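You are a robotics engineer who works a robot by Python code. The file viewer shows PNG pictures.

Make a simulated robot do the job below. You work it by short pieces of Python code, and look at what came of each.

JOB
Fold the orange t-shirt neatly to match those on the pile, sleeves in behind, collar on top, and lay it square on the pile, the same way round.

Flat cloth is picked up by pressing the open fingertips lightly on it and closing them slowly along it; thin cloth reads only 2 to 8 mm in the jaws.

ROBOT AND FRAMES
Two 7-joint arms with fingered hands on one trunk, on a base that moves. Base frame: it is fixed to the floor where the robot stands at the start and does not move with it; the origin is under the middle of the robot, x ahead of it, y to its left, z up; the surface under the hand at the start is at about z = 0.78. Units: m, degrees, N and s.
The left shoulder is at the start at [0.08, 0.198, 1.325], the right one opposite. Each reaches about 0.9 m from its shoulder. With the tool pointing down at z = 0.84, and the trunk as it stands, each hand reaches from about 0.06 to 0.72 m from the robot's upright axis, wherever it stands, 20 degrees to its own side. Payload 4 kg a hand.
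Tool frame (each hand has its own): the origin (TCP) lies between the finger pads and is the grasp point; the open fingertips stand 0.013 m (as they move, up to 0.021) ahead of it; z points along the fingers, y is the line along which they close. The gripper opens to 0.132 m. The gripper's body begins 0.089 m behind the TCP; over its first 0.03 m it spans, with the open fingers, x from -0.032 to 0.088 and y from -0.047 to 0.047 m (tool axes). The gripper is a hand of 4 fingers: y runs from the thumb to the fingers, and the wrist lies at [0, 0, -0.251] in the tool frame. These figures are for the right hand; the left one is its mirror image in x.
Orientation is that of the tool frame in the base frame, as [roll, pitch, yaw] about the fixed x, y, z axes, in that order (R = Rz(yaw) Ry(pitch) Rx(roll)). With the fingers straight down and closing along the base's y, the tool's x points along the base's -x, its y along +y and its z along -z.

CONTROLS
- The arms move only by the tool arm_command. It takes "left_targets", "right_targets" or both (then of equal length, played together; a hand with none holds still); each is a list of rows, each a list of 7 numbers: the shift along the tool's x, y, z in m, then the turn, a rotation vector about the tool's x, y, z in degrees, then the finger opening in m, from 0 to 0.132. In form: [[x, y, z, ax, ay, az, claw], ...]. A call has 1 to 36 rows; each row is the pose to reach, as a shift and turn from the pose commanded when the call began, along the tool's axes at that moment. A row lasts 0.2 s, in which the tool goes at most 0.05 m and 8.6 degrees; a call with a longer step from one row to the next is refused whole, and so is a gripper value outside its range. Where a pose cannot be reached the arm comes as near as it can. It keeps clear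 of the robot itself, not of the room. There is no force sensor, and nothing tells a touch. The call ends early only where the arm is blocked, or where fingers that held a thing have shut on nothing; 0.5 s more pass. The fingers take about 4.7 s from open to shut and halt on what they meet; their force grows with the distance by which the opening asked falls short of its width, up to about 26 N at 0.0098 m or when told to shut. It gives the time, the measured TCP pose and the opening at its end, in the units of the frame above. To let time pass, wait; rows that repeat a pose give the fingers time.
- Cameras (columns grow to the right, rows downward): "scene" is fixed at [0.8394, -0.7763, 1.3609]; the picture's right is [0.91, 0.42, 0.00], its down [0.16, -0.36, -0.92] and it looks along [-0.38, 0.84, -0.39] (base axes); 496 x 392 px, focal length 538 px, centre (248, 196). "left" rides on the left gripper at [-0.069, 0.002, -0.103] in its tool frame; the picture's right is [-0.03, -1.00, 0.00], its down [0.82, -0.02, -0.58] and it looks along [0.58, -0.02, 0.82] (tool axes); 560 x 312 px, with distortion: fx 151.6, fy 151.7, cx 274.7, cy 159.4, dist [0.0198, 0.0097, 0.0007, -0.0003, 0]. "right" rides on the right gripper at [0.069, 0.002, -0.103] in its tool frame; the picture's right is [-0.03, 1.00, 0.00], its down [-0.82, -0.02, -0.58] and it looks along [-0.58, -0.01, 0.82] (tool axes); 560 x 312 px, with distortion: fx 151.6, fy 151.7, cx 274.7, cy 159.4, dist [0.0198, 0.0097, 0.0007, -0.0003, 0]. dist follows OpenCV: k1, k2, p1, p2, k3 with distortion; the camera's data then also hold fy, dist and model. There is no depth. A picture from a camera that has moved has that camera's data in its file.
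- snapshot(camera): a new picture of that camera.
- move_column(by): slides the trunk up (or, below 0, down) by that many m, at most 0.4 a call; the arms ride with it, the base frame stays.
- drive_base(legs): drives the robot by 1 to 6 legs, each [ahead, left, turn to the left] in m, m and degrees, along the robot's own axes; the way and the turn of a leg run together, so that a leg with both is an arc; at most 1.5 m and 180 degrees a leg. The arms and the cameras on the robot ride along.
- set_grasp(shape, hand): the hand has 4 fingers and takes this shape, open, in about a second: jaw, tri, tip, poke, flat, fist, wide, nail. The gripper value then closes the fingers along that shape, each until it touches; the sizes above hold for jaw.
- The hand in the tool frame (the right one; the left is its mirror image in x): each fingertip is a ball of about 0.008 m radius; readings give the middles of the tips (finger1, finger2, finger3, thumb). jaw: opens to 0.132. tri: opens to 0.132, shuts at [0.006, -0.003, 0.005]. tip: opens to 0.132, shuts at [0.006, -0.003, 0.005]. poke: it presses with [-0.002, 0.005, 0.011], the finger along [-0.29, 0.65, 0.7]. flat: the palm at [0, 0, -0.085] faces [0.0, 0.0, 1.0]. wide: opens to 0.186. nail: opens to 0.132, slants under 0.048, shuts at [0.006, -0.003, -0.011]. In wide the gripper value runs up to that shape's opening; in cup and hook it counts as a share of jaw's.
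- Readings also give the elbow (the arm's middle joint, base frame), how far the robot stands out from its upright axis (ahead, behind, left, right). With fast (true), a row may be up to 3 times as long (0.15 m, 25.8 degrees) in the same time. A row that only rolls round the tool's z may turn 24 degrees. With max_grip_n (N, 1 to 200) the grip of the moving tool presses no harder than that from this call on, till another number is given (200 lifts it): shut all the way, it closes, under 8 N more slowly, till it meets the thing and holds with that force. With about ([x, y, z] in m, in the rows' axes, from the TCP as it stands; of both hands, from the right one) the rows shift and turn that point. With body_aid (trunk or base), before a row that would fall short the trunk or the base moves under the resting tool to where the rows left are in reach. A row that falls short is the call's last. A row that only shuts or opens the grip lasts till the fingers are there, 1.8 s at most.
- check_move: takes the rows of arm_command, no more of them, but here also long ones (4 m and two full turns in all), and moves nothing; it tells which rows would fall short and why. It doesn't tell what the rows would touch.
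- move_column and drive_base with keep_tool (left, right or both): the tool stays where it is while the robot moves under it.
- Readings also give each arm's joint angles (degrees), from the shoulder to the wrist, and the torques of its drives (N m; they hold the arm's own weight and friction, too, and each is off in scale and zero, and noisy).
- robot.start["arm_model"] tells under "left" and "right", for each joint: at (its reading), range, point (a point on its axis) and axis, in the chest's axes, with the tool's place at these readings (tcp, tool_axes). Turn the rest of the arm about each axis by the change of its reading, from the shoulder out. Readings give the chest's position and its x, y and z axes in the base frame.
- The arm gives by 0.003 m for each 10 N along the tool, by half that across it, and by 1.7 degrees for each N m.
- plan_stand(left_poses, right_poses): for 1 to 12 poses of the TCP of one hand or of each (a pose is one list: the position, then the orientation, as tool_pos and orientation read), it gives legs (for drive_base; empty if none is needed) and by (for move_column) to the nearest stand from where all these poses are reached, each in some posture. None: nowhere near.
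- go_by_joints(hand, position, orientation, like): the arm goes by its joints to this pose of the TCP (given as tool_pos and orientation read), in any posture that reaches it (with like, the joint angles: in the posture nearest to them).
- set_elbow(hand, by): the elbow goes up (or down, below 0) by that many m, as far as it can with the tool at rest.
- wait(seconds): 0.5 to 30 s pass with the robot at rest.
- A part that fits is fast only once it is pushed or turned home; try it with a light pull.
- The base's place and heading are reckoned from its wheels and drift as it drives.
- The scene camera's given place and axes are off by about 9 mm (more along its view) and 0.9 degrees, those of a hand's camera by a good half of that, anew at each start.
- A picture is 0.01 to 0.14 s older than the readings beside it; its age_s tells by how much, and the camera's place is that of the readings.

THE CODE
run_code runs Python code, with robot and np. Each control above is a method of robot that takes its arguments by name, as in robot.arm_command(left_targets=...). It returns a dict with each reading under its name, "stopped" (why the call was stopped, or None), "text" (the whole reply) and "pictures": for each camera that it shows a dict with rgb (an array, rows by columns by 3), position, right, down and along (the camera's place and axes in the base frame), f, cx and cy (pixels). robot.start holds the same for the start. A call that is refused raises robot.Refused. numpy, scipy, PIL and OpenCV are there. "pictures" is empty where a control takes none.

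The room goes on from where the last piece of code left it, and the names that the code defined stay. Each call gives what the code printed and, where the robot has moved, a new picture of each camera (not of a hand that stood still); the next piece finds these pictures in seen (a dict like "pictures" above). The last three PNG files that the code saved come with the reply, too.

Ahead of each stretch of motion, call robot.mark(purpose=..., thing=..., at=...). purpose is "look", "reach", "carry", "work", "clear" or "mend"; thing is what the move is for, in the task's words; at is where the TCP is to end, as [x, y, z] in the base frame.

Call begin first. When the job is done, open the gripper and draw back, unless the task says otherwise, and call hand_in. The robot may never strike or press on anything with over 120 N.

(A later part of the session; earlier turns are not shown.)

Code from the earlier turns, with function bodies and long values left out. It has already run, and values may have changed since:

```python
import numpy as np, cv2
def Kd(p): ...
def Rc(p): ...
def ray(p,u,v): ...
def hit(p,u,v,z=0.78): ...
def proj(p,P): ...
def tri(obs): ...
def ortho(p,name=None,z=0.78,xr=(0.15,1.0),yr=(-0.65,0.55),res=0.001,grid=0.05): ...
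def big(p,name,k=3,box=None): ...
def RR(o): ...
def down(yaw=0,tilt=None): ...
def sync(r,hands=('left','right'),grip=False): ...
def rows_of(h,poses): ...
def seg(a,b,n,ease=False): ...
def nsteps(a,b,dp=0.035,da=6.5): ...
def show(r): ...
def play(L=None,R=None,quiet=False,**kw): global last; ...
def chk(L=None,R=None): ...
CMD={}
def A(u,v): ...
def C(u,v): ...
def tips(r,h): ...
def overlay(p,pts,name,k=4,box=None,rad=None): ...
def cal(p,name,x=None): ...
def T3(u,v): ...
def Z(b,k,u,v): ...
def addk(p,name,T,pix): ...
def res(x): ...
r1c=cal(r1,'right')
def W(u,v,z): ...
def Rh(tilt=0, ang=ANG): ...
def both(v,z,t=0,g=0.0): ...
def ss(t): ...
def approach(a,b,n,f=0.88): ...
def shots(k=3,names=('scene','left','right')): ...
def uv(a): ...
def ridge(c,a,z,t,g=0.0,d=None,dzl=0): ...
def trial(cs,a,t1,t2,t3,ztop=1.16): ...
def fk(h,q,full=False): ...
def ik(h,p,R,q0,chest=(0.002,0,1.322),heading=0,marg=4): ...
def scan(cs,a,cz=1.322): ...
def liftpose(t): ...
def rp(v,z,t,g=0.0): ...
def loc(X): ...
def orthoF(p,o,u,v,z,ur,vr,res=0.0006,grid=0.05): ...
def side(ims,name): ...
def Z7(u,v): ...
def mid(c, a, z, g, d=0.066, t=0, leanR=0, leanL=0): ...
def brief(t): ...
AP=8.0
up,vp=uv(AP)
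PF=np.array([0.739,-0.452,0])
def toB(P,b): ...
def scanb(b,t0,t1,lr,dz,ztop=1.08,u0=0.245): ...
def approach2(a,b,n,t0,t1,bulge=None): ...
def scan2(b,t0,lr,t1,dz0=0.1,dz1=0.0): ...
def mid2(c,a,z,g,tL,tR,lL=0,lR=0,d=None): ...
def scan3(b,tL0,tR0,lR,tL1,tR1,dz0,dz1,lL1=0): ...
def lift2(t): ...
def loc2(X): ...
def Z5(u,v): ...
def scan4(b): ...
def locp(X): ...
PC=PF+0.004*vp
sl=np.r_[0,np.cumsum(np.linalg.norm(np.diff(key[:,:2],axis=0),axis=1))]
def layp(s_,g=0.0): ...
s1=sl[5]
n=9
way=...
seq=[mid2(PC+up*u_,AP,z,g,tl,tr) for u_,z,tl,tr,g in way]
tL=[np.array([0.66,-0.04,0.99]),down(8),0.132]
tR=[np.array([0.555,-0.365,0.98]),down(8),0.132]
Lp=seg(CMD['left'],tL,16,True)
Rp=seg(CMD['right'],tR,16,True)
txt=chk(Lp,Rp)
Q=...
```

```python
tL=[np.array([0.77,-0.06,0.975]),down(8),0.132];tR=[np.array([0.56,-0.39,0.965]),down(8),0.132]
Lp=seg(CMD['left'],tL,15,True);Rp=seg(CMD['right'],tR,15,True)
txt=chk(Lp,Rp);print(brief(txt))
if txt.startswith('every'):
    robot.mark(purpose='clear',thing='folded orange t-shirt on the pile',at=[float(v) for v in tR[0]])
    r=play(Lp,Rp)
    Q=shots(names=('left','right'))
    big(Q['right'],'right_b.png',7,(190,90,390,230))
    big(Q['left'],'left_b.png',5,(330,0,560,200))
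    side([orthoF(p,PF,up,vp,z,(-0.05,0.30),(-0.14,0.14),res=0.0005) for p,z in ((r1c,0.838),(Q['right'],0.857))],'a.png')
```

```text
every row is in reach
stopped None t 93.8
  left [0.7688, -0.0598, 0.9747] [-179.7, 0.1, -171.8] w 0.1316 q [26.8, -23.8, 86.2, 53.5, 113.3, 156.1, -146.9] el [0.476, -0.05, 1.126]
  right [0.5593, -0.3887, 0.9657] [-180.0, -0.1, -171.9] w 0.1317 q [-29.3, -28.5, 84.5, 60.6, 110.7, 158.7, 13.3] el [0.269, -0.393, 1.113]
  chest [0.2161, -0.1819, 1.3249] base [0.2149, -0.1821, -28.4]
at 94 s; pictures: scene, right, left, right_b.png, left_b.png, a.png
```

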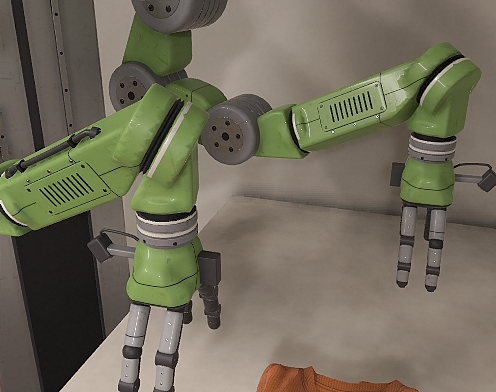

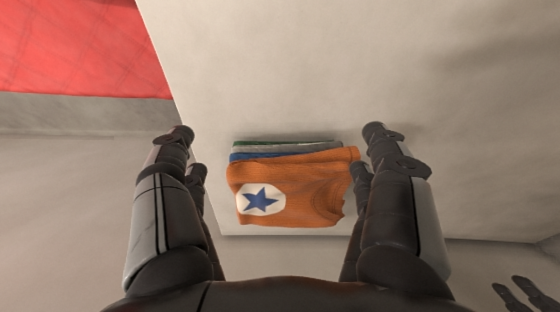

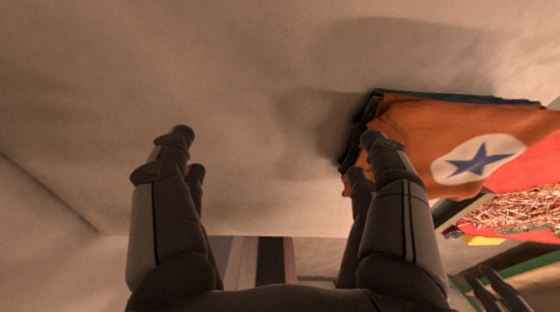

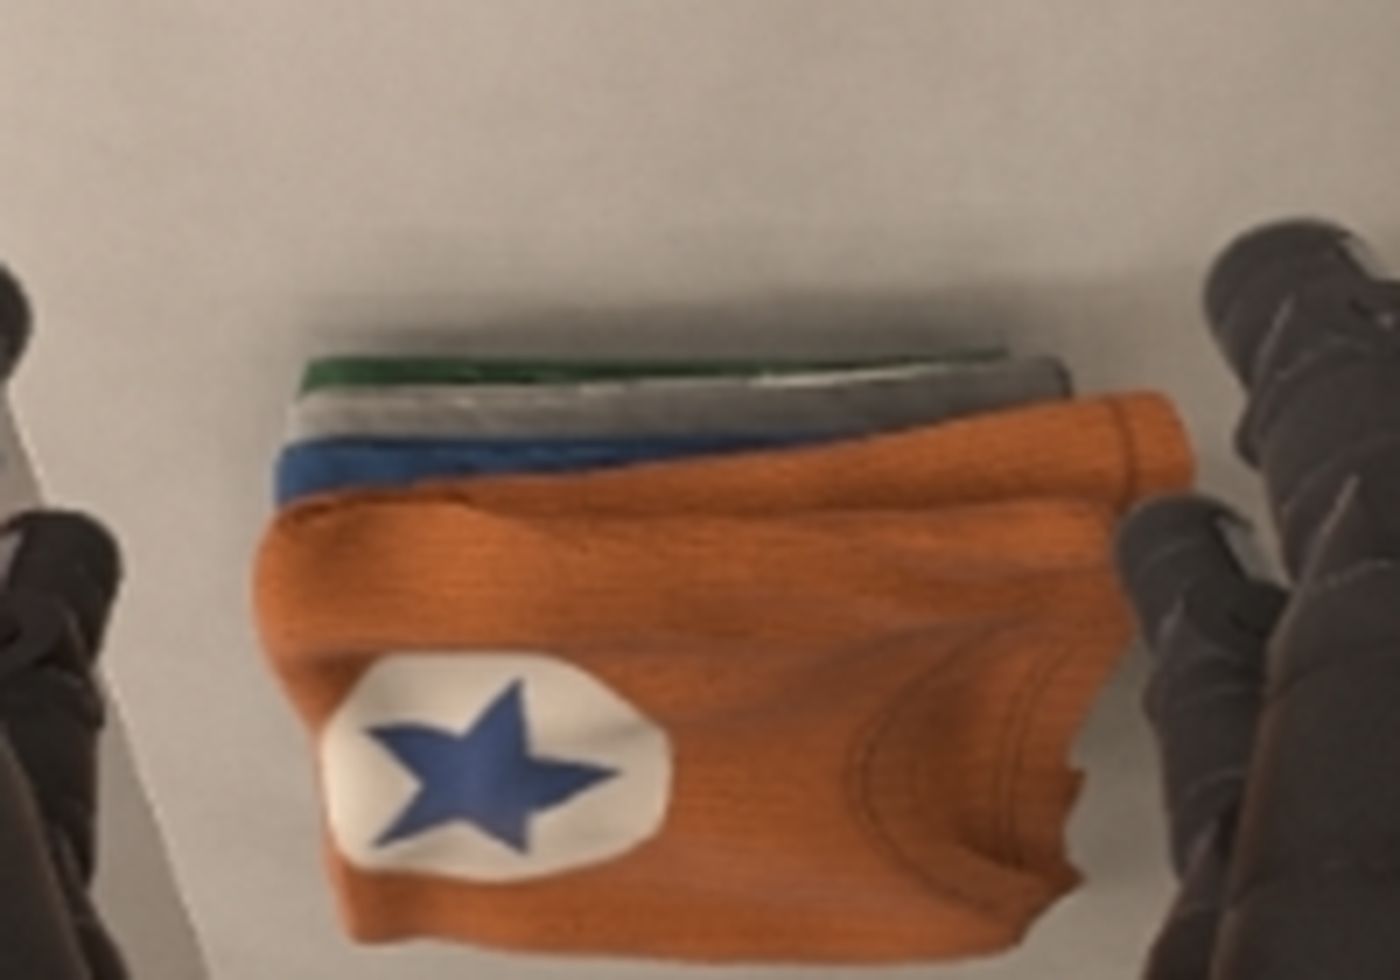

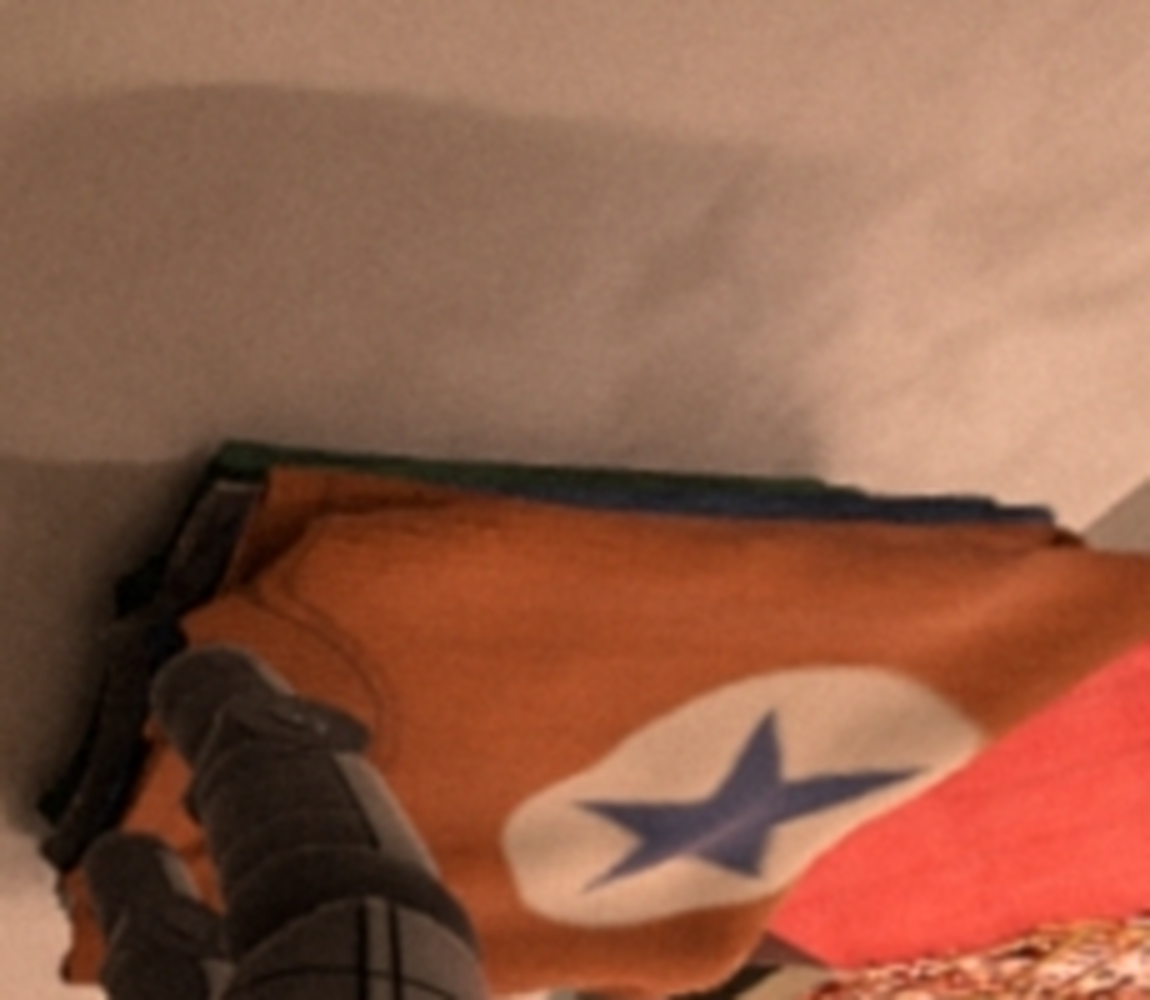

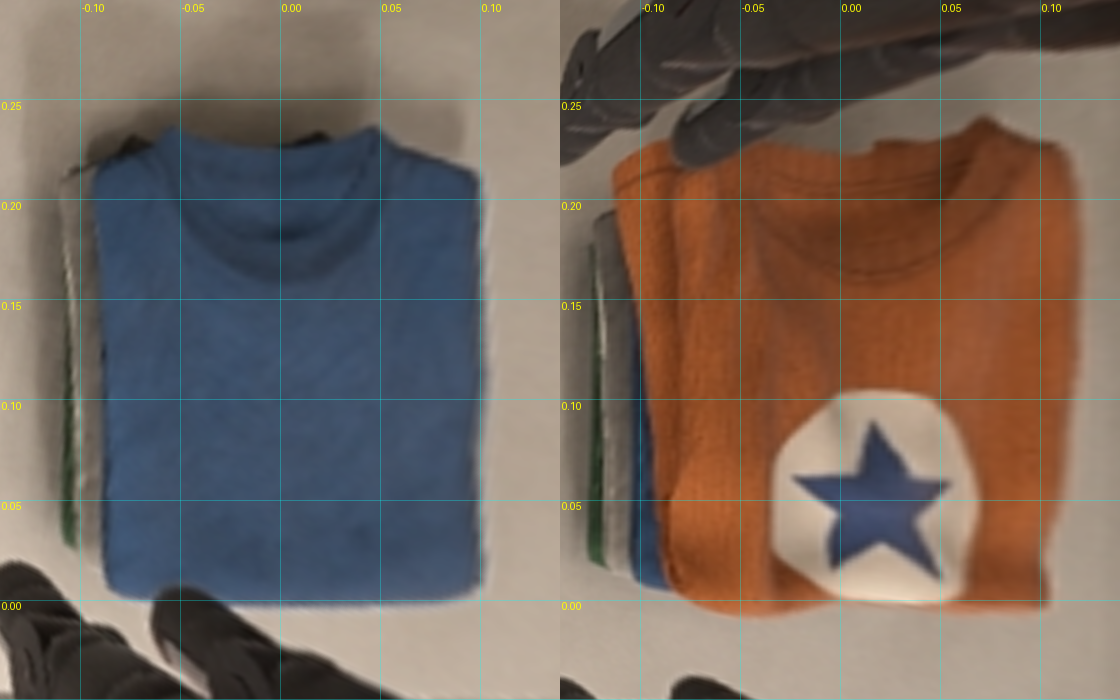

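```python
QF=Q
def R7(u,v): return Z((190,90),7,u,v)
def L5(u,v): return Z((330,0),5,u,v)
for n,a,b in (('star top',(622,772),(573,803)),('star far arm',(527,853),(773,708)),('star near arm',(522,678),(757,875)),('star far leg',(374,847),(930,771)),('far collar tip',(1085,882),(186,617))):
    X,e=tri([(QF['right'],*R7(*a)),(QF['left'],*L5(*b))]);print(n,locp(X),e)
X,e=tri([(QF['right'],*R7(1175,400)),(QF['left'],*L5(66,978))]);print('near hem corner',locp(X),e)
for z in (0.84,0.85):
    print(z,'far hem corner',locp(hit(QF['left'],*L5(272,466),z)),'near hem',locp(hit(QF['right'],*R7(1170,395),z)),'near fold',locp(hit(QF['right'],*R7(300,497),z)),'far fold',locp(hit(QF['left'],*L5(1075,533),z)))
p=robot.snapshot(camera='scene')['pictures']['scene'];big(p,'a.png',8,(245,345,430,392))
```

```text
star top [0.091 0.011 0.861] [array([ 0.2, -0.2]), array([ 0.5, -0. ])]
star far arm [0.06  0.048 0.862] [array([ 0.1, -0.1]), array([ 0.3, -0. ])]
star near arm [ 0.052 -0.014  0.867] [array([-5.5,  7.5]), array([-18.9,  -0.2])]
star far leg [0.015 0.032 0.87 ] [array([ 0.1, -0.1]), array([0.4, 0. ])]
far collar tip [0.243 0.073 0.857] [array([0., 0.]), array([-0.,  0.])]
near hem corner [ 0.226 -0.103  0.844] [array([-1.1,  0.5]), array([-0.7,  0.4])]
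0.84 far hem corner [0.225 0.112 0.84 ] near hem [ 0.228 -0.103  0.84 ] near fold [ 0.005 -0.076  0.84 ] far fold [0.001 0.093 0.84 ]
0.85 far hem corner [0.232 0.114 0.85 ] near hem [ 0.222 -0.109  0.85 ] near fold [ 0.009 -0.083  0.85 ] far fold [0.017 0.095 0.85 ]
at 94 s; pictures: a.png
```

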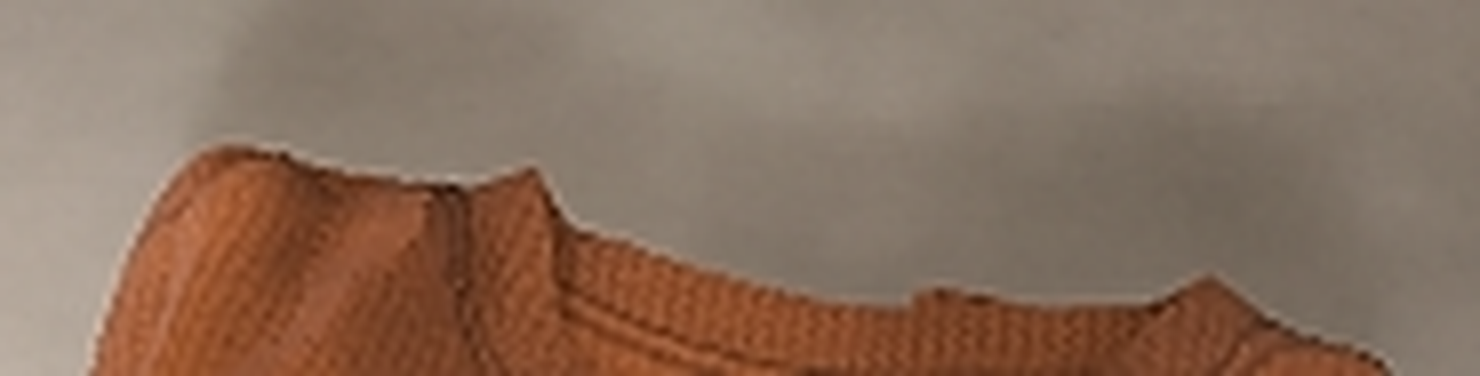

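Request:
hand_in()

```text
Handed in.
```

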